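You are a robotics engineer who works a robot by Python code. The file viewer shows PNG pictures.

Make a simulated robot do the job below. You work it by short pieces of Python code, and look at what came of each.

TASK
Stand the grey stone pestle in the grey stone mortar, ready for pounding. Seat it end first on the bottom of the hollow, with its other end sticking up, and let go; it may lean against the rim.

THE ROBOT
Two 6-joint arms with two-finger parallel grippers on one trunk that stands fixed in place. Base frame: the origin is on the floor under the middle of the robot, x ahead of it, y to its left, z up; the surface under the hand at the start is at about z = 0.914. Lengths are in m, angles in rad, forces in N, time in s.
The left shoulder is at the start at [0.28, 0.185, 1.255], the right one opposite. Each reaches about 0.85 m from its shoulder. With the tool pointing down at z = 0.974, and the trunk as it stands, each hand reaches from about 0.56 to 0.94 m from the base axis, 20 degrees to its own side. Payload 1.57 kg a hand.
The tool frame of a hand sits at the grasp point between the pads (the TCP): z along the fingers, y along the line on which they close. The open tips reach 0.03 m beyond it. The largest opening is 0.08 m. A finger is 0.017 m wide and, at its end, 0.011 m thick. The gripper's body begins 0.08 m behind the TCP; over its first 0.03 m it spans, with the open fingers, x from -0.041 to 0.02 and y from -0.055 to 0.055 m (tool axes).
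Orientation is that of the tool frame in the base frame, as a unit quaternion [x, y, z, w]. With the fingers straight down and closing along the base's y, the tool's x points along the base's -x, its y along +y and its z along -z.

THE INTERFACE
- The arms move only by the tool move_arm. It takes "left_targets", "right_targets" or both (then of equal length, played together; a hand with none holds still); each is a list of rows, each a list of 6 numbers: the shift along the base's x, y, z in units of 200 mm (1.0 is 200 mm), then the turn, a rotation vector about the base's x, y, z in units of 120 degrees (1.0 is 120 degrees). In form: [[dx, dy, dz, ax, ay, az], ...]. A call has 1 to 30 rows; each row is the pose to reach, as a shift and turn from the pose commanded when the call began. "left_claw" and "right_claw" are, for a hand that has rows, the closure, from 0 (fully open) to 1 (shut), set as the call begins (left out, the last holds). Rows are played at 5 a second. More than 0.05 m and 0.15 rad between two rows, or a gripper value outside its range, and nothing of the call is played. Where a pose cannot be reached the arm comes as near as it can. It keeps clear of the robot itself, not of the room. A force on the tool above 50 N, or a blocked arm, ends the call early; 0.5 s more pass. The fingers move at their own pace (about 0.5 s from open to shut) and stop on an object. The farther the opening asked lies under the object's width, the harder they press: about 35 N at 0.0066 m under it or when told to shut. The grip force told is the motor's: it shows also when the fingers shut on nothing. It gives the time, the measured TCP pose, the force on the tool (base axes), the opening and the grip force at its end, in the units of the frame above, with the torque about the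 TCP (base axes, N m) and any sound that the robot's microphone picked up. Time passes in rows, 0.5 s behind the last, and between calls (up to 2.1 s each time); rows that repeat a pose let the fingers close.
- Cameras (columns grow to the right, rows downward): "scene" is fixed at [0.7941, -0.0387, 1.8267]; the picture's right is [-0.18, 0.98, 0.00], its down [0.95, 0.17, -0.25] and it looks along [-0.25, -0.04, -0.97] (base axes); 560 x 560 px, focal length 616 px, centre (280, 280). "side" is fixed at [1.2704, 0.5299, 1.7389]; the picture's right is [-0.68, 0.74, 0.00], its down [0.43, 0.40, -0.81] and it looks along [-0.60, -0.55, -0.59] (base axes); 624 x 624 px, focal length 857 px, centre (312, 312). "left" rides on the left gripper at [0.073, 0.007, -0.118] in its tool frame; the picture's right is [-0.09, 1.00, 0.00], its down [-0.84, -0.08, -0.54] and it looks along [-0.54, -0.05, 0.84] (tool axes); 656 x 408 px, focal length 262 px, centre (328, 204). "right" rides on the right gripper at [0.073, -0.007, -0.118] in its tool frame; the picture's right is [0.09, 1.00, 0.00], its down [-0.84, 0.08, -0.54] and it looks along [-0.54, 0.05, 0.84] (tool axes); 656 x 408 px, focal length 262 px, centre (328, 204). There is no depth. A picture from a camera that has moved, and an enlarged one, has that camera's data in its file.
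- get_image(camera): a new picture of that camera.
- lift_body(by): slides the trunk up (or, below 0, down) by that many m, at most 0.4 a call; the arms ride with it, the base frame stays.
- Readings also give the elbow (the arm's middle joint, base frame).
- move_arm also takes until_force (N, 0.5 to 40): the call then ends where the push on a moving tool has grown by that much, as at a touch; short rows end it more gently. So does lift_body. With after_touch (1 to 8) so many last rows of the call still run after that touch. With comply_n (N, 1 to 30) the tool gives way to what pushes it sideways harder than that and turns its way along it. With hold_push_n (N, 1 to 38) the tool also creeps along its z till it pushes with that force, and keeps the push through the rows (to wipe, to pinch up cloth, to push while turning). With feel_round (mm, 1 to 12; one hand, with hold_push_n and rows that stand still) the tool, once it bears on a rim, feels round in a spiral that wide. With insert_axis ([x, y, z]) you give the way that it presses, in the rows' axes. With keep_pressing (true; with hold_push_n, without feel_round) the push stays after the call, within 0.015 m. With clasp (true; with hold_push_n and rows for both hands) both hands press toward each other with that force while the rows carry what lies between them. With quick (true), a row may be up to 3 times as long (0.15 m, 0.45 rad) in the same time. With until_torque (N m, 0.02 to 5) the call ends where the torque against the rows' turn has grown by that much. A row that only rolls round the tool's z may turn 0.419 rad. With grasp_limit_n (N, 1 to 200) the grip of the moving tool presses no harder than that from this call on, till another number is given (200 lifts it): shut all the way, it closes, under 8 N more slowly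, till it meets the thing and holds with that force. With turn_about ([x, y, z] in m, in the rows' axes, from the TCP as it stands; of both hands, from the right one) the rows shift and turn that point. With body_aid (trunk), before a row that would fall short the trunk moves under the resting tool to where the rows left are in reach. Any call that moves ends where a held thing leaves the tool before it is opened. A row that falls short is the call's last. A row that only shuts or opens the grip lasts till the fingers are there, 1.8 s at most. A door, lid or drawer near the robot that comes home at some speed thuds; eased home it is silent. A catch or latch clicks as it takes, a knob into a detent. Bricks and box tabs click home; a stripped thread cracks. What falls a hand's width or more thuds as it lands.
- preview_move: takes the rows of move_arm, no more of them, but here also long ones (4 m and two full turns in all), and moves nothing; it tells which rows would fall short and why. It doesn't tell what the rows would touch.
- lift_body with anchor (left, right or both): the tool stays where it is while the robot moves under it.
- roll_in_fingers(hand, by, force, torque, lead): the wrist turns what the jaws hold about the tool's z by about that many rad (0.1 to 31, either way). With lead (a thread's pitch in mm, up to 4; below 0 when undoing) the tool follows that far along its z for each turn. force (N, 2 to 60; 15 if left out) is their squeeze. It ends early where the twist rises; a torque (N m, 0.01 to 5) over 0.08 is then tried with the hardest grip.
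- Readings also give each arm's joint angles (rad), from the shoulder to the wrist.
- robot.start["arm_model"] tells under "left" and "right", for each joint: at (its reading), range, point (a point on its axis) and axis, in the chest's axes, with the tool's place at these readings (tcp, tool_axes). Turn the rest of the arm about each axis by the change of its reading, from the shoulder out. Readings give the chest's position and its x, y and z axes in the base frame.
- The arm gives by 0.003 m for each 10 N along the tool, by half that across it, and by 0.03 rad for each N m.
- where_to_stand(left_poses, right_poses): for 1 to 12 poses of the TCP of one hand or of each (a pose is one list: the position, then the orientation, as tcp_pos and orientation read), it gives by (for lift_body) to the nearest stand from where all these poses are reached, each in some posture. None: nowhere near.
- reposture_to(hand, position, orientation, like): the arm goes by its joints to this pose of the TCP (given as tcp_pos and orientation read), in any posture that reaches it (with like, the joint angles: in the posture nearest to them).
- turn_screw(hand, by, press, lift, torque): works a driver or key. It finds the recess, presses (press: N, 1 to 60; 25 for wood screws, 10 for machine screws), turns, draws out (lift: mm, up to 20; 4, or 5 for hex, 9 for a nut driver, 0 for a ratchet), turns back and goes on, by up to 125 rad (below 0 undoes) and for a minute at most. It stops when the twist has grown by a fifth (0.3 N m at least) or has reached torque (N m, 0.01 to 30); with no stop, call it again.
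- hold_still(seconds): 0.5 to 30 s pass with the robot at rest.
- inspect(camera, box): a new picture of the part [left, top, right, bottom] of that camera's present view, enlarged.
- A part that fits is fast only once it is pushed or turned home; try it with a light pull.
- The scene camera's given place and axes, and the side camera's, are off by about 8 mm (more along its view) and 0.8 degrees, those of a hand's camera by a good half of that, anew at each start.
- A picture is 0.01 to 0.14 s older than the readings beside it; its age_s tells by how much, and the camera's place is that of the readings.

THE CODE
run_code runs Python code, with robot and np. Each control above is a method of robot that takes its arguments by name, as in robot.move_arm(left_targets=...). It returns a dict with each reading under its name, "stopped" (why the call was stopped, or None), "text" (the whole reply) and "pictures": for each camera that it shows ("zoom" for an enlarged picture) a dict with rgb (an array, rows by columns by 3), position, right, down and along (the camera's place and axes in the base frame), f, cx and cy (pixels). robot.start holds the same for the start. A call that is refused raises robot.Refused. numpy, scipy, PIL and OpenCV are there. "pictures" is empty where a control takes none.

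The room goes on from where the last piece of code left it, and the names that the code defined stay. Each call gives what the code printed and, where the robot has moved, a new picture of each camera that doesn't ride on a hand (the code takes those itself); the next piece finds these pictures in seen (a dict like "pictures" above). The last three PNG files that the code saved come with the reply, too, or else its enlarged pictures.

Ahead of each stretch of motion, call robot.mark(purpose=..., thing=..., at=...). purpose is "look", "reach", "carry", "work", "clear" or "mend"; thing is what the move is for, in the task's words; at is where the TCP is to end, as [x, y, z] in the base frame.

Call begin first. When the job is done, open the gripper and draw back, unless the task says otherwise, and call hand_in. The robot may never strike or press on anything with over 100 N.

Request:
begin()

```text
The code runs in /workdir/runs/start0.
time: 0.0
left_tcp_pos: [0.5618, 0.1428, 1.1983]
left_orientation: [0.0, 1.0, 0.0, 0.001]
left_wrist_force: [-0.5, -0.7, 0.0]
left_ft_torque: [-0.01, 0.02, 0.01]
left_grip_width: 0.0801
left_finger_force: 0.1
left_joint angles: [-0.15, 0.009, 0.0, 2.262, 0.0, 0.873, 0.15]
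left_elbow: [0.3192, 0.1792, 1.5823]
right_tcp_pos: [0.5106, -0.333, 1.2435]
right_orientation: [0.0, 1.0, 0.001, 0.0]
right_wrist_force: [0.8, 0.2, -0.2]
right_ft_torque: [-0.01, 0.0, 0.03]
right_grip_width: 0.0801
right_finger_force: 0.1
right_joint angles: [0.567, -0.096, 0.0, 2.194, 0.0, 1.044, -0.567]
right_elbow: [0.2829, -0.1882, 1.5839]
trunk travel left (down, up): [-0.85, 0.14]
chest position: [0.2793, -0.0003, 1.2552]
chest axes: [[1.0, -0.0006, -0.0001], [0.0006, 1.0, 0.0], [0.0001, 0.0, 1.0]]
at 0 s; pictures: scene, side
```

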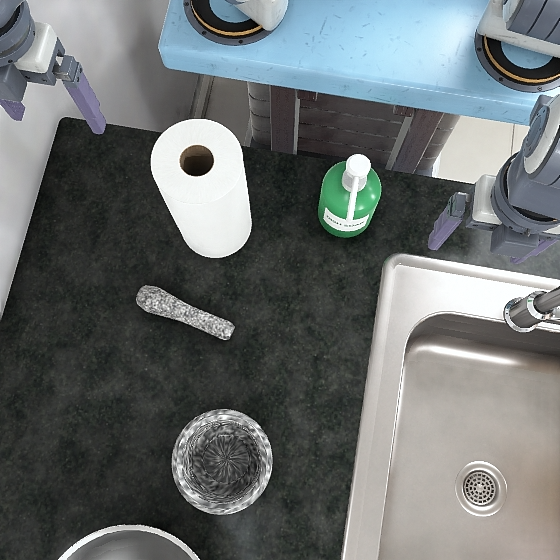

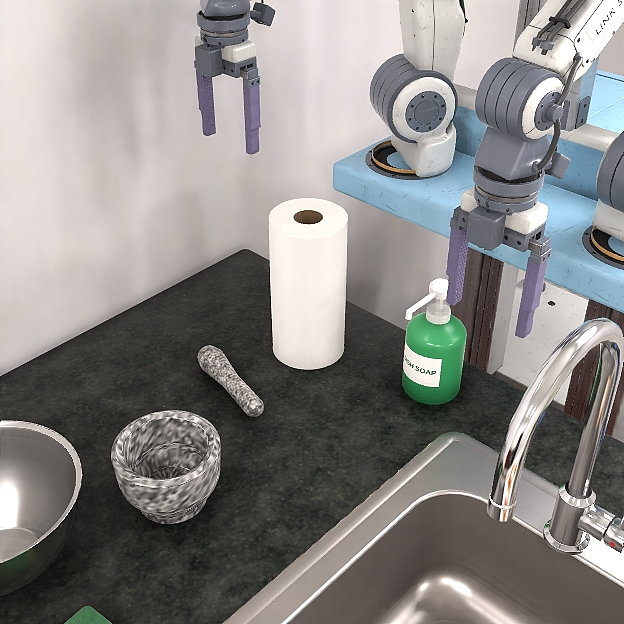

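```python
import numpy as np, json
from PIL import Image
print(robot.start.keys())
print(robot.start["arm_model"])
def save(p,name):
    Image.fromarray(np.asarray(p['rgb']).astype(np.uint8)).save(name)
z1=robot.inspect(camera="scene",box=[125,255,245,375])['pictures']['zoom']
z2=robot.inspect(camera="side",box=[175,325,285,435])['pictures']['zoom']
z3=robot.inspect(camera="scene",box=[162,400,282,520])['pictures']['zoom']
for z in (z1,z2,z3): print({k:v for k,v in z.items() if k!='rgb'}, z['rgb'].shape)
save(z1,'z1.png');save(z2,'z2.png');save(z3,'z3.png')
```

```text
dict_keys(['stopped', 'text', 'time', 'left_tcp_pos', 'left_orientation', 'left_wrist_force', 'left_ft_torque', 'left_grip_width', 'left_finger_force', 'left_joint angles', 'left_elbow', 'right_tcp_pos', 'right_orientation', 'right_wrist_force', 'right_ft_torque', 'right_grip_width', 'right_finger_force', 'right_joint angles', 'right_elbow', 'trunk travel left (down, up)', 'chest position', 'chest axes', 'pictures', 'arm_model'])
{'left': {'at': [-0.15027, 0.00803, 0.0, 2.26107, 0.0, 0.87249, 0.15027], 'range': [[-1.95477, 1.95477], [-0.31416, 2.70526], [0.0, 0.0], [0.03491, 2.56563], [-2.86234, 2.86234], [-2.00713, 2.00713], [-3.00197, 3.00197]], 'point': [[-0.0001, 0.185, -0.0999], [-0.0001, 0.185, 0.0001], [0.0007, 0.1849, 0.0987], [0.0376, 0.1793, 0.3284], [0.1308, 0.1652, 0.2957], [0.2808, 0.1425, 0.1683], [0.2808, 0.1425, 0.0983]], 'axis': [[-0.0001, 0.0, 1.0], [0.1497, 0.9887, 0.0], [0.0, 0.0, 0.0], [0.1497, 0.9887, 0.0], [-0.7573, 0.1147, 0.6429], [0.1497, 0.9887, 0.0], [0.0, 0.0, 1.0]], 'slides': [False, False, False, False, False, False, False], 'tcp': [0.2808, 0.1425, -0.0567], 'tool_axes': [[-1.0, 0.0001, 0.0], [0.0001, 1.0, 0.0], [0.0, 0.0, -1.0]]}, 'right': {'at': [0.56706, -0.09669, 0.0, 2.19405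, -0.00017, 1.04441, -0.56688], 'range': [[-1.95477, 1.95477], [-0.31416, 2.70526], [0.0, 0.0], [0.03491, 2.56563], [-2.86234, 2.86234], [-2.00713, 2.00713], [-3.00197, 3.00197]], 'point': [[-0.0001, -0.185, -0.0999], [-0.0001, -0.185, 0.0001], [-0.0081, -0.1799, 0.0982], [0.0029, -0.1869, 0.3306], [0.086, -0.2398, 0.3144], [0.2305, -0.3318, 0.2149], [0.2304, -0.3318, 0.1449]], 'axis': [[0.0001, 0.0, -1.0], [0.5372, 0.8435, 0.0], [0.0, 0.0, 0.0], [0.5372, 0.8435, 0.0], [0.7293, -0.4644, -0.5025], [0.5371, 0.8435, -0.0001], [-0.0002, 0.0, -1.0]], 'slides': [False, False, False, False, False, False, False], 'tcp': [0.2304, -0.3318, -0.0101], 'tool_axes': [[-1.0, 0.0001, 0.0002], [0.0001, 1.0, 0.0], [-0.0002, 0.0, -1.0]]}}
{'position': array([ 0.7941, -0.0387,  1.8267]), 'right': array([-0.1758,  0.9844,  0.    ]), 'down': array([ 0.9529,  0.1701, -0.2512]), 'along': array([-0.2473, -0.0441, -0.9679]), 'f': 2873.9, 'cx': 723.3, 'cy': 116.7, 'age_s': 0.028} (560, 560, 3)
{'position': array([1.2704, 0.5299, 1.7389]), 'right': array([-0.6754,  0.7375,  0.    ]), 'down': array([ 0.4343,  0.3977, -0.8082]), 'along': array([-0.5961, -0.5458, -0.5889]), 'f': 4862.7, 'cx': 777.2, 'cy': -73.7, 'age_s': 0.044} (624, 624, 3)
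{'position': array([ 0.7941, -0.0387,  1.8267]), 'right': array([-0.1758,  0.9844,  0.    ]), 'down': array([ 0.9529,  0.1701, -0.2512]), 'along': array([-0.2473, -0.0441, -0.9679]), 'f': 2873.9, 'cx': 550.7, 'cy': -560.0, 'age_s': 0.028} (560, 560, 3)
at 0 s; pictures: z1.png, z2.png, z3.png
```

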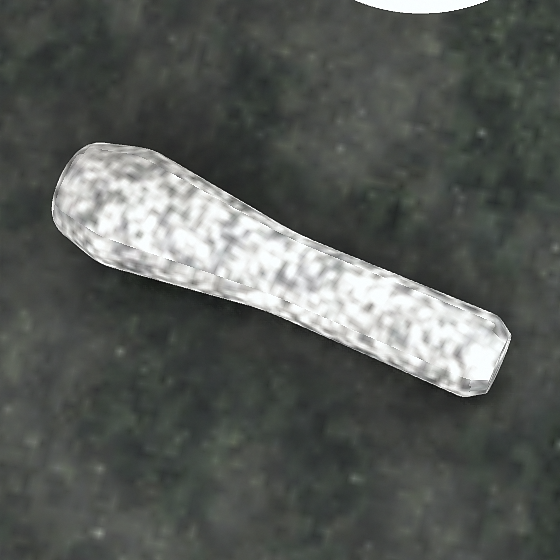

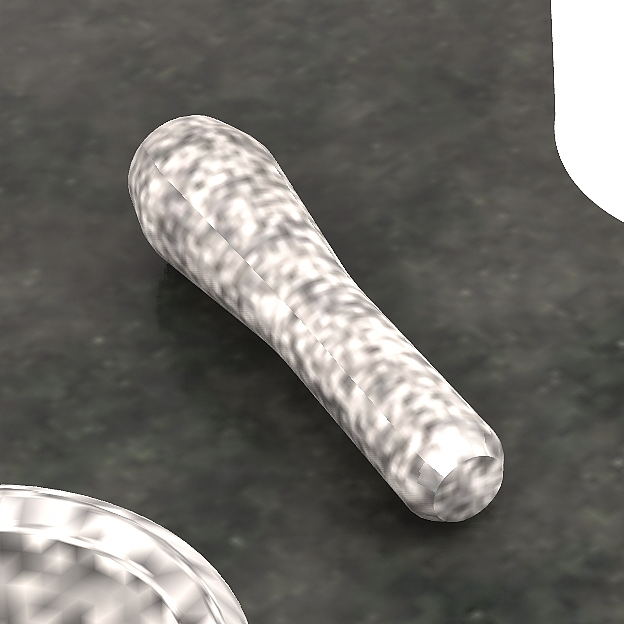

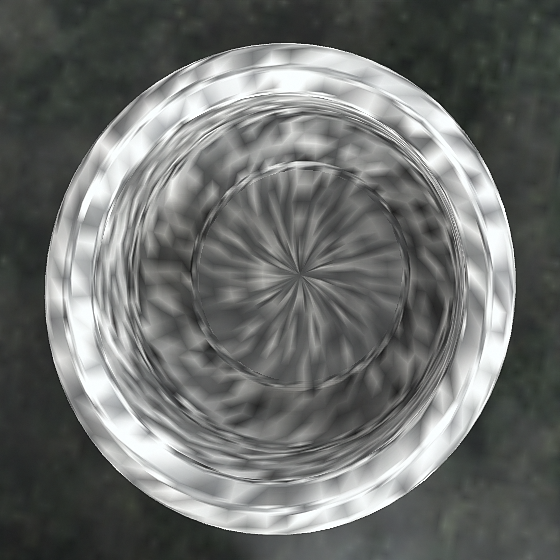

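```python
z4=robot.inspect(camera="side",box=[102,402,232,532])['pictures']['zoom']
save(z4,'z4.png')
pr=robot.get_image(camera='right')['pictures']['right']; save(pr,'pr.png')
pl=robot.get_image(camera='left')['pictures']['left']; save(pl,'pl.png')
def ray(p,u,v):
    d=np.array(p['along'])+np.array(p['right'])*(u-p['cx'])/p['f']+np.array(p['down'])*(v-p['cy'])/p['f']
    return np.array(p['position']),d/np.linalg.norm(d)
def onz(p,u,v,z):
    o,d=ray(p,u,v); return o+d*(z-o[2])/d[2]
def tri(*rs):
    A=np.zeros((3,3));b=np.zeros(3)
    for o,d in rs:
        M=np.eye(3)-np.outer(d,d);A+=M;b+=M@o
    x=np.linalg.solve(A,b)
    return x,[np.linalg.norm(np.cross(x-o,d)) for o,d in rs]
def proj(p,X):
    X=np.asarray(X)-np.array(p['position'])
    z=X@np.array(p['along'])
    return np.stack([p['cx']+p['f']*(X@np.array(p['right']))/z,p['cy']+p['f']*(X@np.array(p['down']))/z],-1)
np.set_printoptions(precision=4,suppress=True)
S=robot.start['pictures']['scene'];D=robot.start['pictures']['side']
print('thin end',tri(ray(z1,499,364),ray(z2,467,487)))
print('thick c',tri(ray(z1,115,203),ray(z2,200,190)))
print(onz(z1,499,364,.928),onz(z1,62,180,.932),onz(z1,125,207,.932))
print(onz(z2,467,487,.928),onz(z2,200,190,.932))
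print('roll top',tri(ray(S,197,161),ray(D,308,217)))
print('soap top',tri(ray(S,358,164),ray(D,439,284)))
```

```text
thin end (array([ 0.6538, -0.1387,  0.9042]), [np.float64(0.0013618335980835606), np.float64(0.001361833598083649)])
thick c (array([ 0.624 , -0.2719,  0.9091]), [np.float64(0.0008211824385813023), np.float64(0.0008211824385811806)])
[ 0.6564 -0.1352  0.928 ] [ 0.6233 -0.284   0.932 ] [ 0.6284 -0.2621  0.932 ]
[ 0.6725 -0.1204  0.928 ] [ 0.6425 -0.2503  0.932 ]
roll top (array([ 0.4833, -0.1985,  1.1258]), [np.float64(2.598592919183114e-05), np.float64(2.598592919183922e-05)])
soap top (array([ 0.429 , -0.0004,  1.0745]), [np.float64(0.002076167645391694), np.float64(0.002076167645391485)])
at 0 s; pictures: z4.png, pr.png, pl.png
```

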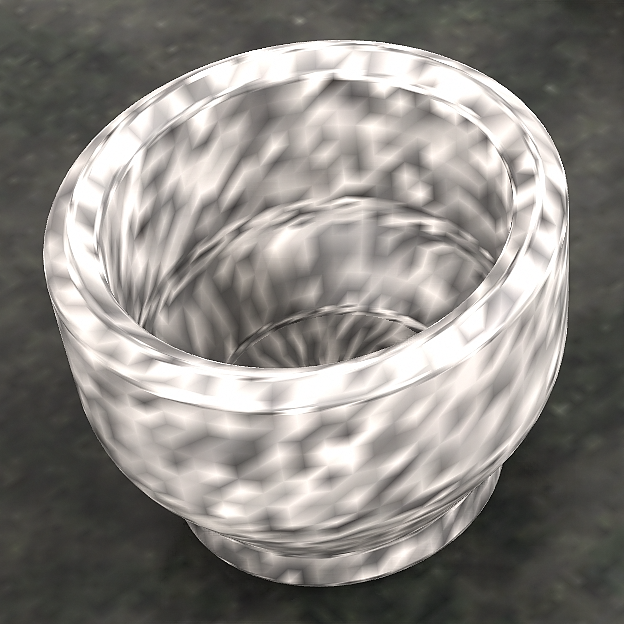

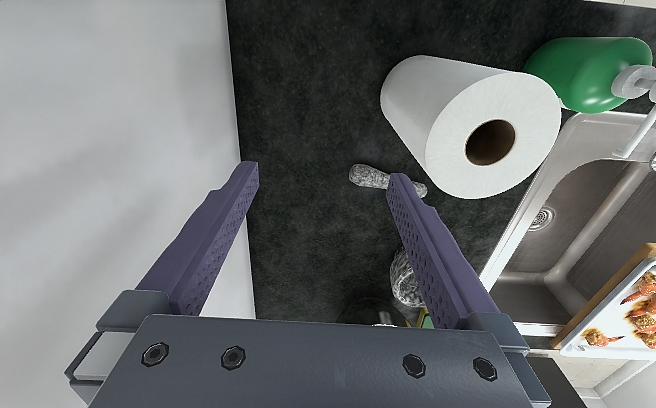

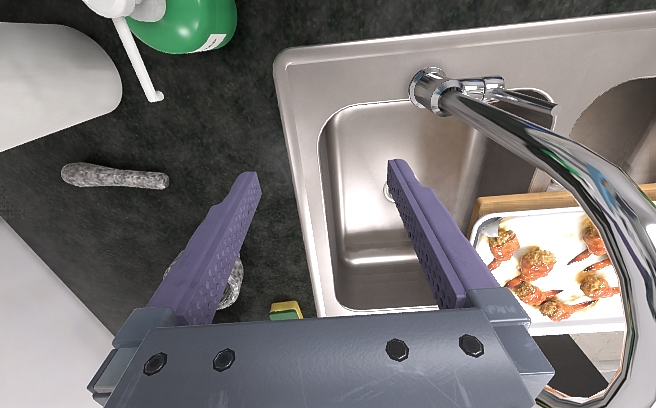

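```python
zl=robot.inspect(camera="left",box=[50,135,180,215])['pictures']['zoom']; save(zl,'zl.png')
zr=robot.inspect(camera="right",box=[335,145,445,215])['pictures']['zoom']; save(zr,'zr.png')
for z in (zl,zr,pl,pr): print({k:v for k,v in z.items() if k!='rgb'}, z['rgb'].shape)
```

```text
{'position': array([0.4886, 0.148 , 1.3156]), 'right': array([0.0927, 0.9957, 0.0003]), 'down': array([ 0.8366, -0.078 ,  0.5421]), 'along': array([ 0.5399, -0.05  , -0.8402]), 'f': 1321.5, 'cx': 1402.8, 'cy': 350.3, 'age_s': 0.035} (408, 656, 3)
{'position': array([ 0.4363, -0.3396,  1.3623]), 'right': array([-0.0931,  0.9956, -0.0002]), 'down': array([0.8377, 0.0785, 0.5403]), 'along': array([ 0.5381,  0.0501, -0.8414]), 'f': 1526.4, 'cx': -33.4, 'cy': 343.9, 'age_s': 0.022} (408, 656, 3)
{'position': array([0.4886, 0.148 , 1.3156]), 'right': array([0.0927, 0.9957, 0.0003]), 'down': array([ 0.8366, -0.078 ,  0.5421]), 'along': array([ 0.5399, -0.05  , -0.8402]), 'f': 261.9, 'cx': 328.0, 'cy': 204.0, 'age_s': 0.035} (408, 656, 3)
{'position': array([ 0.4363, -0.3396,  1.3623]), 'right': array([-0.0931,  0.9956, -0.0002]), 'down': array([0.8377, 0.0785, 0.5403]), 'along': array([ 0.5381,  0.0501, -0.8414]), 'f': 261.9, 'cx': 328.0, 'cy': 204.0, 'age_s': 0.022} (408, 656, 3)
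at 0 s; pictures: zl.png, zr.png
```

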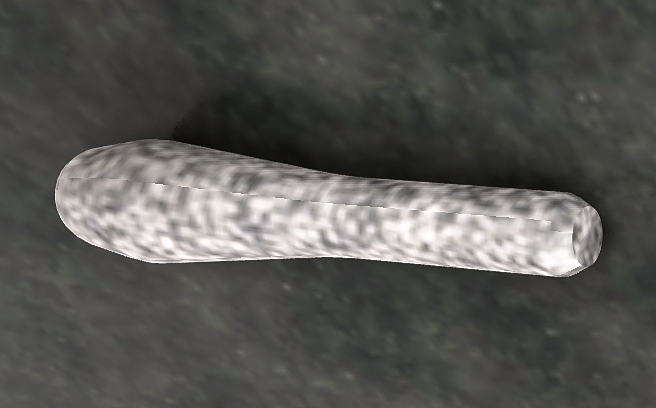

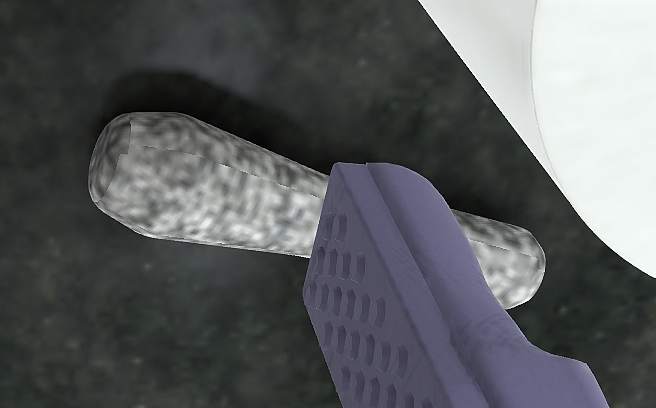

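```python
from scipy.spatial.transform import Rotation as Rot
from PIL import ImageDraw
st=robot.start
tips={}
for h in ('left','right'):
    R=Rot.from_quat(st[h+'_orientation']);p=np.array(st[h+'_tcp_pos'])
    for s in (-1,1):
        tips[h,s]=p+R.apply([0,s*0.0455,0.03])
ims=[];tz={}
for cam,P in (('scene',S),('side',D)):
    for k,X in tips.items():
        u,v=proj(P,X)
        print(cam,k,X,u,v)
        W=P['rgb'].shape[1]
        l=int(np.clip(u-30,0,W-60));t=int(np.clip(v-35,0,W-60))
        z=robot.inspect(camera=cam,box=[l,t,l+60,t+60])['pictures']['zoom'];tz[cam,k]=z
        im=Image.fromarray(z['rgb'].astype(np.uint8));d=ImageDraw.Draw(im)
        R=Rot.from_quat(st[k[0]+'_orientation'])
        c=[proj(z,X+R.apply([a*0.0085,b*0.0055,0])) for a,b in((1,1),(1,-1),(-1,-1),(-1,1),(1,1))]
        d.line([tuple(x) for x in c],fill=(255,0,0),width=2)
        ims.append(im.resize((400,400)))
M=Image.new('RGB',(1600,800))
for i,im in enumerate(ims): M.paste(im,((i%4)*400,(i//4)*400))
M.save('tips.png')
print('thin',tri(ray(z1,499,364),ray(zl,587,236)),tri(ray(z2,467,487),ray(zl,587,236)),onz(zl,587,236,.928))
print('thick',tri(ray(zr,165,176),ray(zl,155,201)),onz(zl,155,201,.933),onz(zr,165,176,.933),onz(z1,128,208,.933))
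```

```text
scene ('left', -1) [0.5619 0.0973 1.1683] 436.2131129460613 250.69178271599506
scene ('left', 1) [0.5619 0.1883 1.1683] 517.6962782854152 264.4417229902566
scene ('right', -1) [ 0.5106 -0.3784  1.2134] 21.773942819984654 122.23547724428516
scene ('right', 1) [ 0.5106 -0.2874  1.2136] 101.95356448855352 135.3457054120764
side ('left', -1) [0.5619 0.0973 1.1683] 449.4841948815318 295.9635342524494
side ('left', 1) [0.5619 0.1883 1.1683] 517.5993238258603 327.95457938066465
side ('right', -1) [ 0.5106 -0.3784  1.2134] 205.21588574678958 130.41103742345823
side ('right', 1) [ 0.5106 -0.2874  1.2136] 248.42559677980566 148.49974476430154
thin (array([ 0.6603, -0.132 ,  0.9408]), [np.float64(0.002596431988007567), np.float64(0.0025964319880076503)]) (array([ 0.667 , -0.1326,  0.9247]), [np.float64(0.007457860184196976), np.float64(0.007457860184196934)]) [ 0.6678 -0.1394  0.928 ]
thick (array([ 0.6381, -0.2598,  0.9413]), [np.float64(0.0008759235806152789), np.float64(0.0008759235806153297)]) [ 0.6404 -0.2684  0.933 ] [ 0.6431 -0.2582  0.933 ] [ 0.6287 -0.2609  0.933 ]
at 0 s; pictures: tips.png
```

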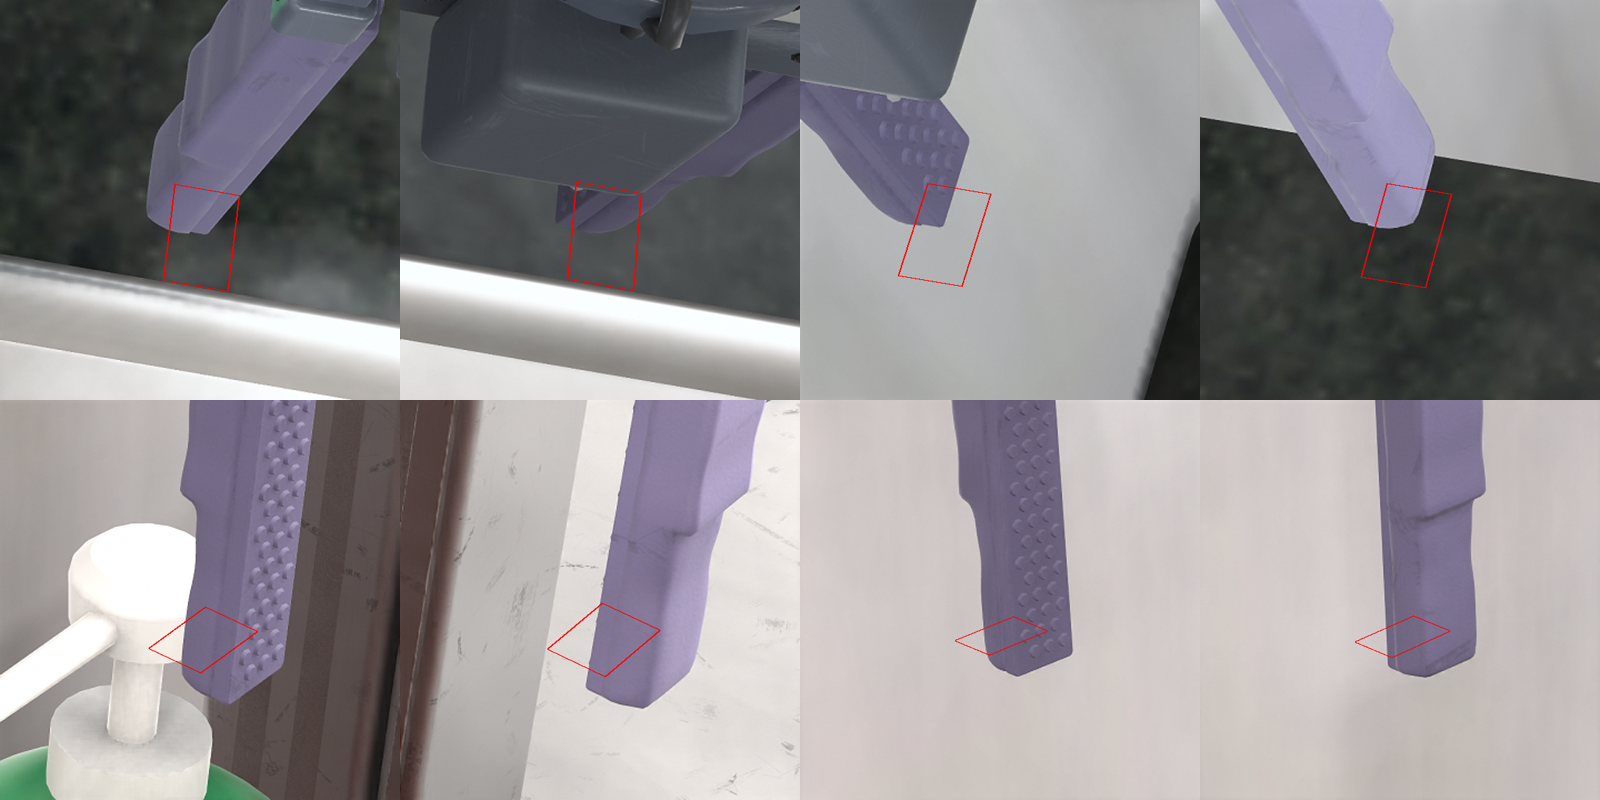

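```python
from scipy.optimize import least_squares
def corner(h,s,a): # a = tool x sign
    return np.array(st[h+'_tcp_pos'])+Rot.from_quat(st[h+'_orientation']).apply([a*0.0085,s*0.04,0.03])
known=[]
def addk(cam,h,s,a,u,v):
    z=tz[cam,(h,s)];k=z['rgb'].shape[1]/400
    known.append((cam,z,corner(h,s,a),u*k,v*k))
addk('scene','left',-1,-1,207,234);addk('scene','left',1,-1,156,223);addk('scene','right',-1,-1,143,227);addk('scene','right',-1,1,169,135);addk('scene','right',1,-1,152,220)
addk('side','left',-1,-1,229,304);addk('side','left',-1,1,283,263);addk('side','left',1,-1,186,288);addk('side','right',-1,-1,217,277);addk('side','right',-1,1,273,252);addk('side','right',1,-1,188,266)
known+= [('right',pr,corner('right',-1,1),258,162),('right',zr,corner('right',1,1),335,163),('right',zr,corner('right',1,-1),303,293),('left',pl,corner('left',-1,1),256,172),('left',pl,corner('left',1,1),388,160)]
obs={'thin':[('scene',z1,499,364),('side',z2,467,487),('left',zl,587,236)],
'thick':[('scene',z1,128,208),('side',z2,210,205),('left',zl,155,201),('right',zr,165,176)],
'roll':[('scene',S,197,161),('side',D,308,217),('right',pr,490,142)],
'drain':[('scene',S,480,487),('right',pr,541,217)],
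'noz':[('side',D,409,318),('left',pl,159,97),('right',pr,616,153)],
'waist':[('scene',z1,281,270),('side',z2,312,312),('left',zl,340,216)]}
cams=['scene','side','left','right']
def corr(p,c):
    R=Rot.from_rotvec(c[3:]);q=dict(p)
    q['position']=np.array(p['position'])+c[:3]
    for k in('right','down','along'):q[k]=R.apply(p[k])
    return q
names=list(obs)
X0=np.concatenate([np.zeros(24)]+[tri(*[ray(p,u,v) for c,p,u,v in obs[n]])[0] for n in names])
f0={'scene':616,'side':857,'left':262,'right':262}
def res(x):
    C={c:x[6*i:6*i+6] for i,c in enumerate(cams)};r=[]
    for c in cams:
        k=1 if c in('scene','side') else .55
        r+=list(C[c][:3]/(0.006*k))+list(C[c][3:]/(0.009*k))
    for c,p,X,u,v in known:
        r+=list((proj(corr(p,C[c]),X)-[u,v])*f0[c]/p['f']/(1.0 if c in('scene','side') else 1.5))
    for i,n in enumerate(names):
        X=x[24+3*i:27+3*i]
        for c,p,u,v in obs[n]:
            r+=list((proj(corr(p,C[c]),X)-[u,v])*f0[c]/p['f']/(0.5 if n in('thin','roll') else 1.0))
    return np.array(r)
sol=least_squares(res,X0);x=sol.x
C={c:x[6*i:6*i+6] for i,c in enumerate(cams)}
print(C,sol.cost)
for i,n in enumerate(names):print(n,x[24+3*i:27+3*i])
# mortar inner rim
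z3c=corr(z3,C['scene']);z4c=corr(z4,C['side'])
p3=[(93,280),(280,92),(467,280),(280,483),(148,150),(415,150),(412,422),(148,428)]
p4=[(101,240),(513,200),(330,79),(260,368),(160,128),(450,104),(440,322),(150,334)]
def fitc(p3,p4):
    def r(m):
        return [np.linalg.norm(onz(P,u,v,m[2])[:2]-m[:2])-m[3] for P,ps in((z3c,p3),(z4c,p4)) for u,v in ps]
    s=least_squares(r,[.85,-.11,1.0,.05]);return s.x,np.abs(s.fun).max()
print(fitc(p3,p4))
for zz in(.92,.93,.94,.95,.96):print(zz,onz(z3c,301,274,zz),onz(z3c,196,274,zz),onz(z4c,340,308,zz))
print('outer',onz(z3c,45,290,1.0),onz(z3c,515,280,1.0))
print('foot',onz(z4c,320,586,.914),onz(z4c,200,541,.914),onz(z4c,470,530,.914))
```

```text
{'scene': array([ 0.003 ,  0.0017,  0.0001,  0.0032, -0.0084,  0.0004]), 'side': array([-0.003 , -0.0039, -0.0027, -0.0016,  0.0043,  0.0055]), 'left': array([-0.0007,  0.0038, -0.0028,  0.0061, -0.0005,  0.0031]), 'right': array([-0.0013,  0.002 , -0.0021,  0.0022,  0.0007, -0.0066])} 14.986116376174166
thin [ 0.6672 -0.1311  0.9258]
thick [ 0.64   -0.2565  0.9314]
roll [ 0.4998 -0.1909  1.141 ]
drain [0.8211 0.3091 0.7484]
noz [0.5193 0.0054 1.0739]
waist [ 0.6508 -0.2044  0.9294]
(array([ 0.8433, -0.1034,  1.0023,  0.0514]), np.float64(0.001515777654652016))
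0.92 [ 0.8436 -0.1039  0.92  ] [ 0.8492 -0.1353  0.92  ] [ 0.812  -0.1406  0.92  ]
0.93 [ 0.843  -0.1032  0.93  ] [ 0.8486 -0.1342  0.93  ] [ 0.8176 -0.1324  0.93  ]
0.94 [ 0.8425 -0.1025  0.94  ] [ 0.848  -0.1331  0.94  ] [ 0.8232 -0.1242  0.94  ]
0.95 [ 0.842  -0.1017  0.95  ] [ 0.8474 -0.132   0.95  ] [ 0.8287 -0.1161  0.95  ]
0.96 [ 0.8415 -0.101   0.96  ] [ 0.8469 -0.1309  0.96  ] [ 0.8343 -0.1079  0.96  ]
outer [ 0.8561 -0.1668  1.    ] [ 0.8306 -0.0395  1.    ]
foot [ 0.8744 -0.0742  0.914 ] [ 0.8859 -0.1083  0.914 ] [ 0.8363 -0.0602  0.914 ]
at 0 s; pictures: none, as the robot has not moved
```

```python
z1c=corr(z1,C['scene'])
thin=x[24:27].copy();thick=x[27:30].copy()
thin[2]=0.928;thick[2]=0.933
a=onz(z1c,499,364,.928);b=onz(z1c,128,208,.933)
u=(a-b)/np.linalg.norm(a-b);tip=onz(z1c,60,179,.934)
n=np.cross([0,0,1],u);n/=np.linalg.norm(n)
print(a,b,tip,u)
for uv in[(83,148),(97,142),(153,150),(296,233),(497,316),(511,335),(487,393),(467,397),(268,308),(104,265),(58,229),(52,212)]:
    q=onz(z1c,*uv,.931)-tip;print(uv,round(q@u,4),round(q@n,4))
uh=np.array([u[0],u[1],0]);uh/=np.linalg.norm(uh)
def toolR(phi,uh):
    z=-np.array([0,0,1.])*np.cos(phi)-uh*np.sin(phi)
    xx=-uh*np.cos(phi)+np.array([0,0,1.])*np.sin(phi)
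    return Rot.from_matrix(np.stack([xx,np.cross(z,xx),z],1))
phi=np.radians(25)
Rg=toolR(phi,uh);zg=Rg.apply([0,0,1])
G=tip+u*0.103
tipz=0.914+0.003+0.0085*np.sin(phi)
dd=(G[2]-tipz)/np.cos(phi)
Pg=G+zg*(dd-0.03)
Ppre=Pg-zg*0.07
print(G,dd,Pg,Ppre)
def rows(p0,R0,poses):
    return [list((p-p0)/0.2)+list((R*R0.inv()).as_rotvec()/np.radians(120)) for p,R in poses]
def bez(P,t):
    P=[np.array(p,float) for p in P]
    while len(P)>1:P=[(1-t)*P[i]+t*P[i+1] for i in range(len(P)-1)]
    return P[0]
def slerp(R0,R1,t): return Rot.from_rotvec((R1*R0.inv()).as_rotvec()*t)*R0
def ease(t): t=np.clip(t,0,1);return 0.35*t+0.65*(3*t*t-2*t**3)
def steps(p0,R0,poses):
    ps=[(p0,R0)]+poses
    return max(np.linalg.norm(ps[i+1][0]-ps[i][0]) for i in range(len(poses))),max((ps[i+1][1]*ps[i][1].inv()).magnitude() for i in range(len(poses)))
p0=np.array(st['right_tcp_pos']);R0=Rot.from_quat(st['right_orientation'])
N=16
poses1=[(bez([p0,[0.63,-0.30,1.245],Ppre-zg*0.13,Ppre],ease(i/N)),slerp(R0,Rg,ease(i/(N-1)))) for i in range(1,N+1)]
print(steps(p0,R0,poses1))
handpts=np.array([[a_,b_,c_] for a_ in(-.0085,.0085) for b_ in(-.052,.052) for c_ in(.03,-.03)]+[[a_,b_,c_] for a_ in(-.041,.02) for b_ in(-.06,.06) for c_ in(-.08,-.13)]+[[0.1,b_,-.11] for b_ in(-.03,.03)])
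for p,R in poses1:
    Q=p+R.apply(handpts);dr=np.maximum(np.linalg.norm(Q[:,:2]-[.5,-.191],axis=1)-.055,0);dz=np.maximum(Q[:,2]-1.141,0)
    print(p,round(np.hypot(dr,dz).min(),3))
Rf=toolR(phi-np.radians(68),uh);Pf=np.array([0.843,-0.103,1.04])+uh*0.025
print(robot.preview_move(right_targets=rows(p0,R0,poses1+[(Pg,Rg),(Pg+[0,0,.1],Rg),(Pf+[0,0,.1],Rf),(Pf,Rf)]))['text'])
```

```text
[ 0.6672 -0.1305  0.928 ] [ 0.6397 -0.2558  0.933 ] [ 0.6345 -0.279   0.934 ] [ 0.2147  0.9759 -0.0389]
(83, 148) 0.0016 0.0124
(97, 142) 0.0049 0.0159
(153, 150) 0.0225 0.0204
(296, 233) 0.0761 0.0133
(497, 316) 0.1458 0.0133
(511, 335) 0.1523 0.0094
(487, 393) 0.1527 -0.0103
(467, 397) 0.1474 -0.0139
(268, 308) 0.078 -0.0121
(104, 265) 0.0242 -0.0195
(58, 229) 0.0057 -0.0146
(52, 212) 0.0015 -0.0103
[ 0.6566 -0.1785  0.93  ] 0.010368695811204861 [ 0.6584 -0.1704  0.9478] [ 0.6647 -0.1415  1.0112]
(np.float64(0.035438424564029306), 0.12464648864575147)
[ 0.5209 -0.3297  1.2433] 0.079
[ 0.5352 -0.3233  1.2421] 0.076
[ 0.5522 -0.313   1.2387] 0.071
[ 0.5706 -0.2981  1.2325] 0.064
[ 0.5892 -0.2787  1.2229] 0.054
[ 0.607  -0.2557  1.2094] 0.042
[ 0.6231 -0.2304  1.1924] 0.034
[ 0.6369 -0.2047  1.1721] 0.038
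[ 0.6479 -0.1809  1.1494] 0.049
[ 0.6562 -0.1608  1.1253] 0.059
[ 0.6618 -0.1457  1.1008] 0.066
[ 0.6651 -0.1366  1.0771] 0.069
[ 0.6664 -0.133   1.0553] 0.069
[ 0.6663 -0.1339  1.0365] 0.067
[ 0.6656 -0.1375  1.0215] 0.064
[ 0.6647 -0.1415  1.0112] 0.062
every row is in reach
at 0 s; pictures: scene, side
```

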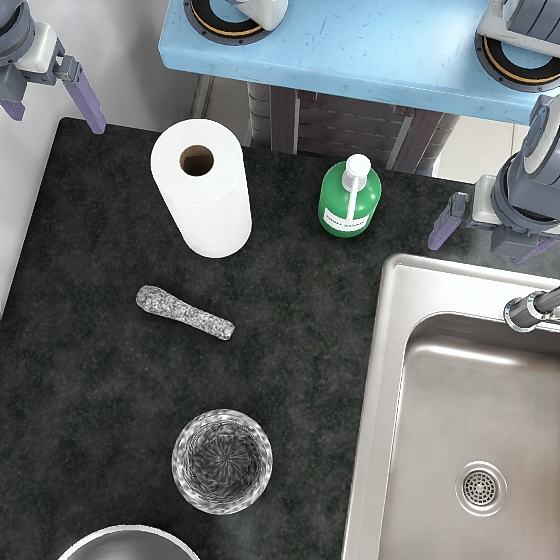

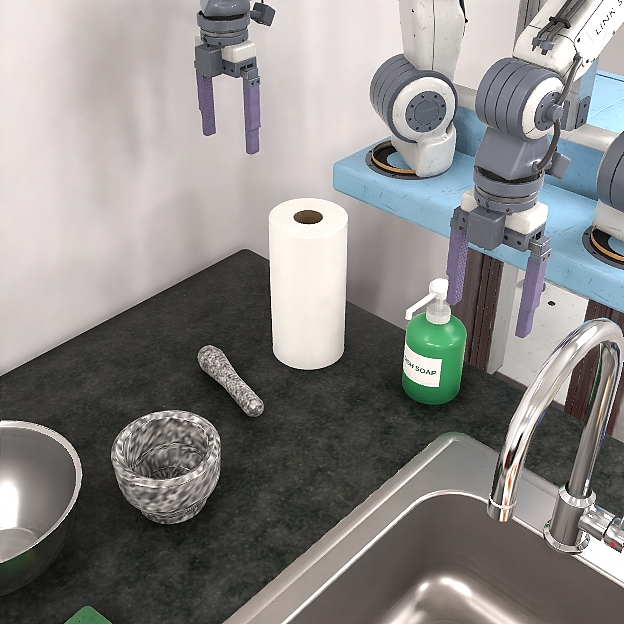

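```python
poses1=[(bez([p0,[0.655,-0.305,1.245],Ppre-zg*0.13,Ppre],ease(i/N)),slerp(R0,Rg,ease(i/(N-2)))) for i in range(1,N+1)]
print(steps(p0,R0,poses1))
robot.mark(purpose="reach",thing="grey stone pestle",at=[float(v) for v in Pg])
r=robot.move_arm(right_targets=rows(p0,R0,poses1),right_claw=0.25)
print(r['text'])
cur=(Ppre.copy(),Rg)
h1=robot.get_image(camera='right')['pictures']['right']
h1z=robot.inspect(camera='right',box=[168,20,488,260])['pictures']['zoom']
# hand camera correction in tool frame
ct=R0.inv().apply(C['right'][:3]);cr=R0.inv().apply(C['right'][3:])
def hc(p,r):
    R=Rot.from_quat(r['right_orientation']);return corr(p,np.r_[R.apply(ct),R.apply(cr)])
prof=[(0,0),(0.0015,.011),(0.005,.015),(0.023,.020),(0.077,.0127),(0.1465,.0136),(0.1525,.01)]
def drawp(p,tip,u,name,extra=[]):
    im=Image.fromarray(p['rgb'].astype(np.uint8));k=2;im=im.resize((im.width*k,im.height*k));d=ImageDraw.Draw(im)
    e1=np.cross(u,[1,0,0]);e1/=np.linalg.norm(e1);e2=np.cross(u,e1)
    for s,rr in prof:
        c=[tuple(k*proj(p,tip+u*s+rr*(np.cos(t)*e1+np.sin(t)*e2))) for t in np.linspace(0,2*np.pi,40)]
        d.line(c,fill=(255,0,0))
    for X in extra:
        q=k*proj(p,X);d.ellipse([q[0]-2,q[1]-2,q[0]+2,q[1]+2],fill=(0,255,0))
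    im.save(name)
save(h1,'h1.png');drawp(hc(h1z,r),tip,u,'h1z.png',[G])
```

```text
(np.float64(0.035155621501318), 0.13302630704363608)
time: 3.8
left_tcp_pos: [0.5616, 0.1433, 1.1981]
left_orientation: [0.0, 1.0, 0.0, 0.001]
left_wrist_force: [0.7, 0.3, 0.1]
left_ft_torque: [-0.02, 0.01, -0.01]
left_grip_width: 0.0801
left_finger_force: 0.0
left_joint angles: [-0.15, 0.009, 0.0, 2.262, 0.0, 0.871, 0.148]
left_elbow: [0.3192, 0.1792, 1.5823]
right_tcp_pos: [0.6619, -0.1413, 1.0116]
right_orientation: [-0.613, 0.76, -0.135, -0.168]
right_wrist_force: [-0.5, 0.1, -0.2]
right_ft_torque: [0.03, 0.01, 0.01]
right_grip_width: 0.0598
right_finger_force: 0.2
right_joint angles: [-0.326, 0.798, 0.0, 1.868, -0.538, 0.785, -0.588]
right_elbow: [0.5233, -0.0997, 1.4569]
right joints allow a turn about the tool's z of: [3.491, -2.443]
trunk travel left (down, up): [-0.85, 0.14]
chest position: [0.2792, -0.0001, 1.2552]
chest axes: [[1.0, 0.0, -0.0001], [0.0, 1.0, 0.0], [0.0001, 0.0, 1.0]]
at 4 s; pictures: scene, side, h1.png, h1z.png
```

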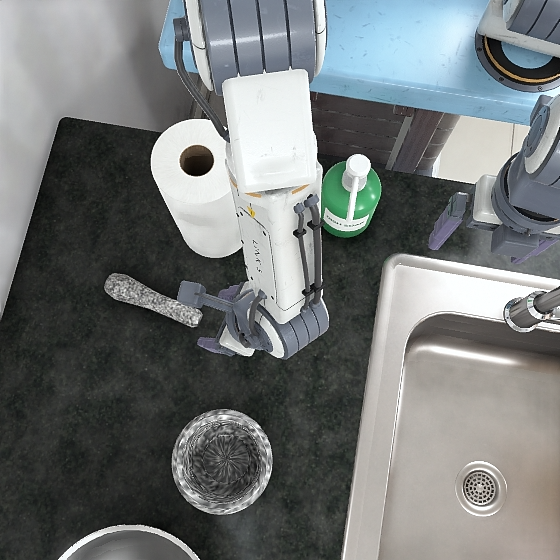

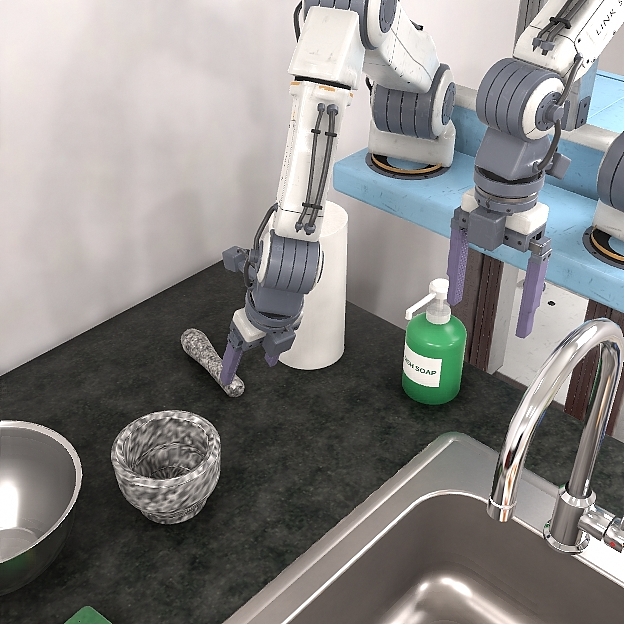

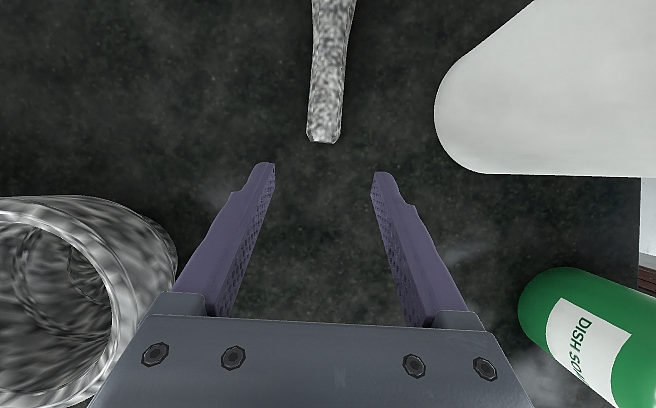

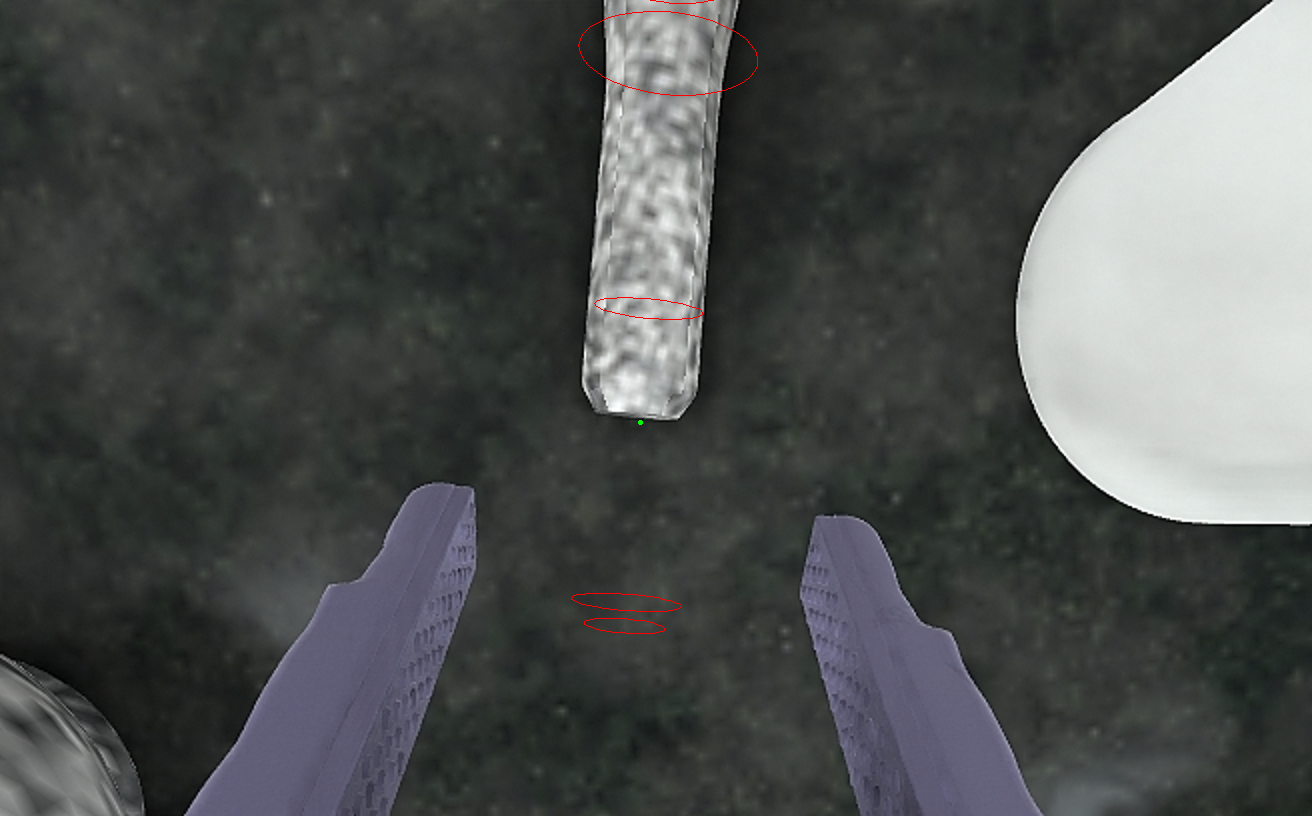

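```python
z5=robot.inspect(camera="scene",box=[93,242,213,362])['pictures']['zoom'];save(z5,'z5.png')
h2=robot.inspect(camera='right',box=[168,0,488,200])['pictures']['zoom']
tip2=tip-uh*0.0505
drawp(corr(z5,C['scene']),tip2,u,'z5o.png')
drawp(hc(h2,r),tip2,u,'h2.png',[tip2+u*0.103])
```

```text
at 4 s; pictures: z5.png, z5o.png, h2.png
```

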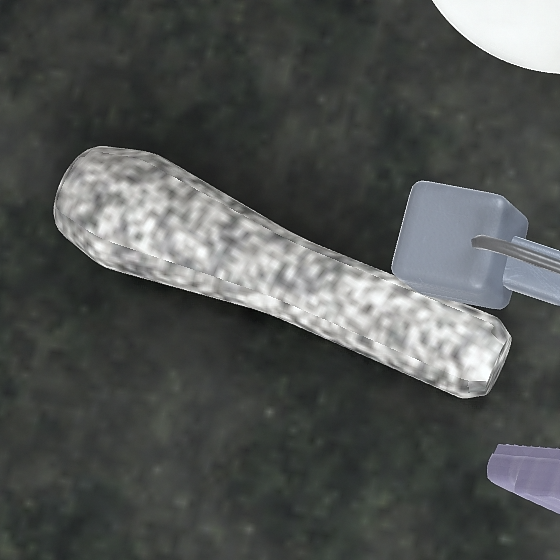

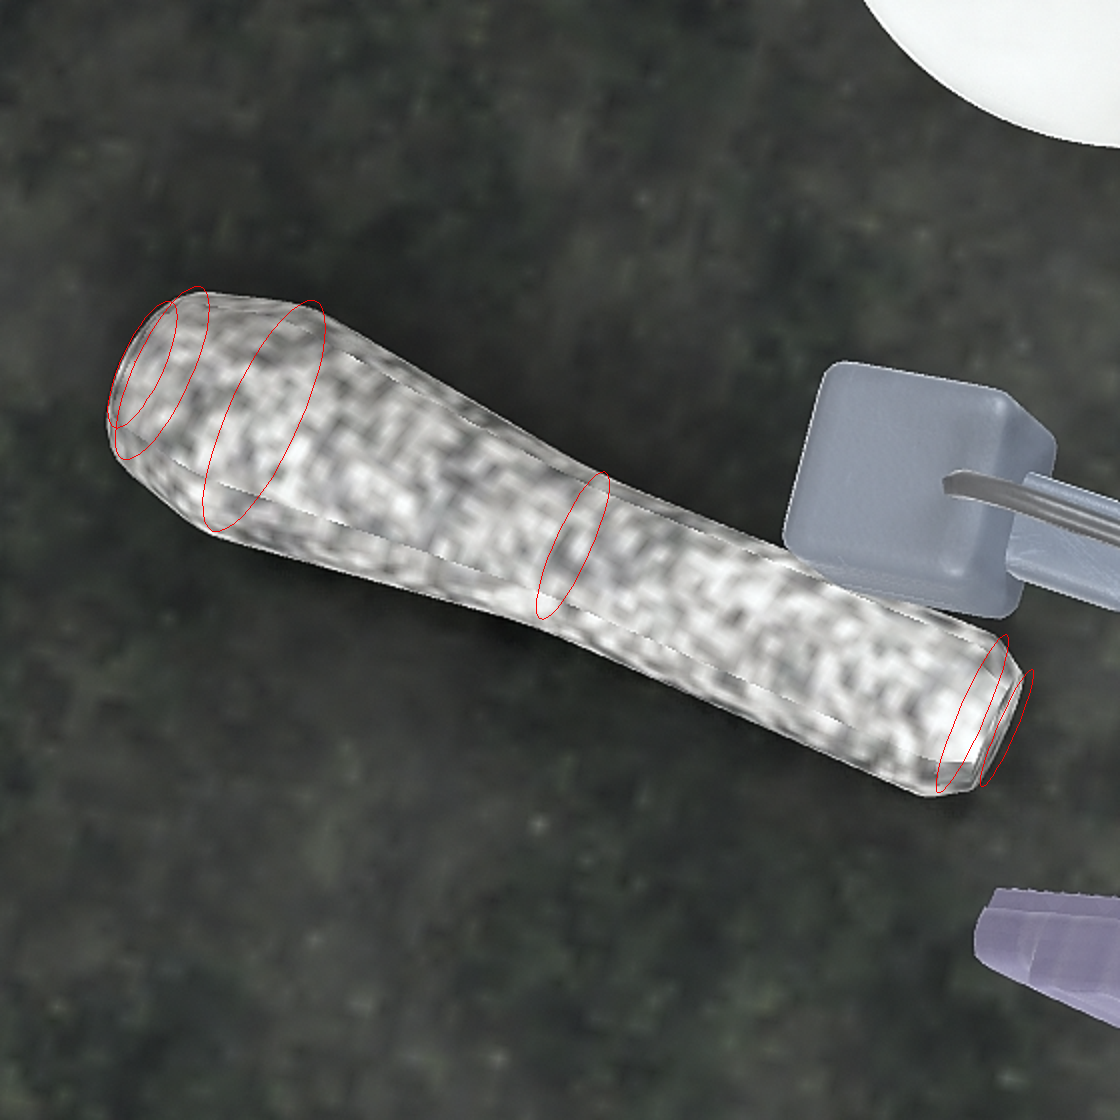

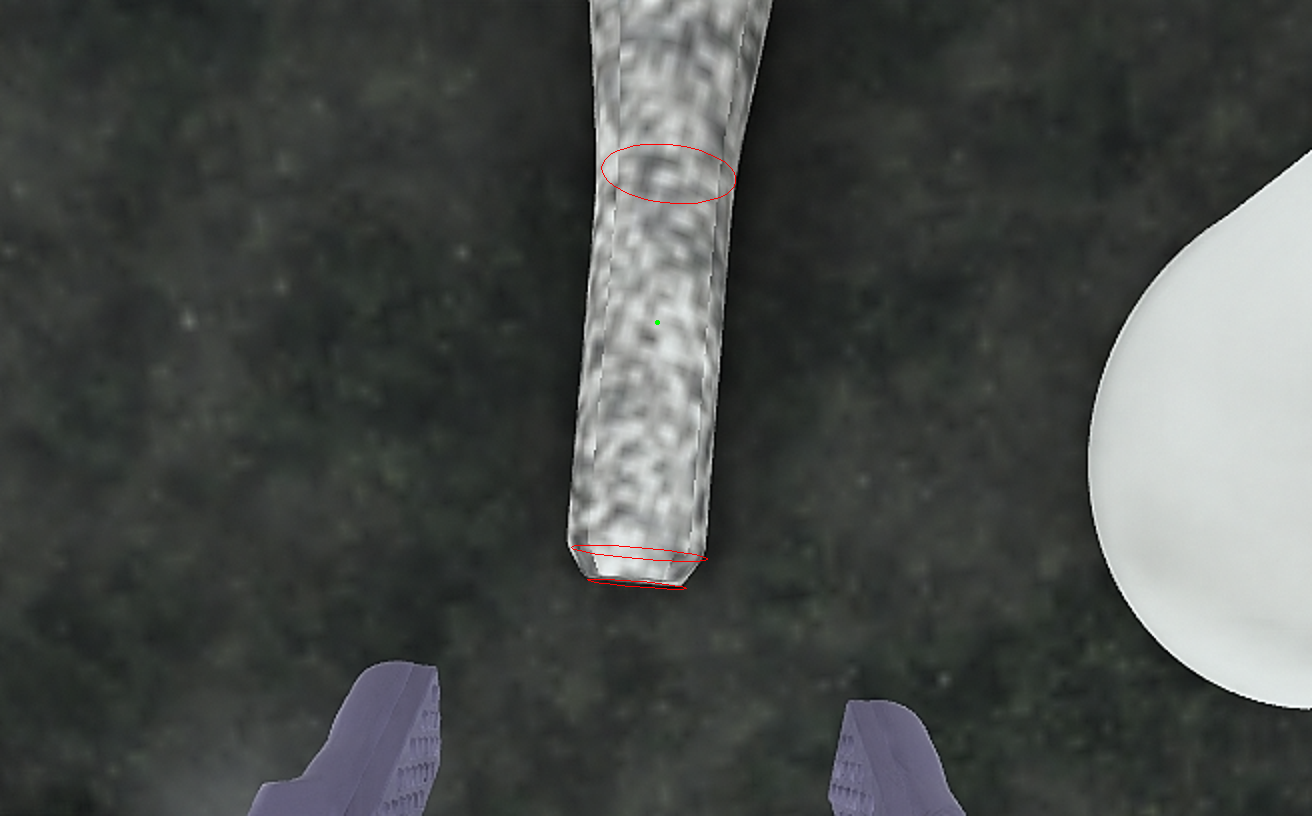

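```python
tip2=tip-uh*0.051+np.array([0.0005,0,0])
G=tip2+u*0.103
Pg=G+zg*(dd-0.03)
pc=Ppre+np.array([-0.001,0,0.0003]);Rc=Rg   # best guess of commanded pose
N=8
poses2=[(bez([pc,pc+(Pg-pc)*np.array([.45,.45,.2]),Pg-zg*0.03,Pg],ease(i/N)),Rg) for i in range(1,N+1)]
print(steps(pc,Rc,poses2),Pg)
robot.mark(purpose="reach",thing="grey stone pestle",at=[float(v) for v in Pg])
r=robot.move_arm(right_targets=rows(pc,Rc,poses2))
print(r['text']);pc=Pg.copy()
h3=robot.inspect(camera='right',box=[148,0,508,230])['pictures']['zoom']
drawp(hc(h3,r),tip2,u,'h3.png',[G])
```

```text
(np.float64(0.017705106803861413), 0.0) [ 0.6479 -0.2202  0.9478]
time: 5.8
left_tcp_pos: [0.5617, 0.1432, 1.1981]
left_orientation: [0.0, 1.0, 0.0, 0.001]
left_wrist_force: [1.1, 0.9, -0.6]
left_ft_torque: [-0.03, -0.01, 0.02]
left_grip_width: 0.0801
left_finger_force: 0.1
left_joint angles: [-0.15, 0.009, 0.0, 2.262, 0.0, 0.871, 0.148]
left_elbow: [0.3192, 0.1792, 1.5823]
right_tcp_pos: [0.649, -0.2195, 0.9499]
right_orientation: [-0.613, 0.76, -0.135, -0.168]
right_wrist_force: [-0.4, -0.4, -0.5]
right_ft_torque: [0.0, 0.01, 0.02]
right_grip_width: 0.0598
right_finger_force: 0.0
right_joint angles: [-0.148, 0.922, 0.0, 1.957, -0.803, 0.579, -0.461]
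right_elbow: [0.5578, -0.1406, 1.4245]
right joints allow a turn about the tool's z of: [3.491, -2.443]
trunk travel left (down, up): [-0.85, 0.14]
chest position: [0.2792, -0.0002, 1.2552]
chest axes: [[1.0, 0.0, -0.0001], [0.0, 1.0, 0.0001], [0.0001, -0.0001, 1.0]]
at 6 s; pictures: scene, side, h3.png
```

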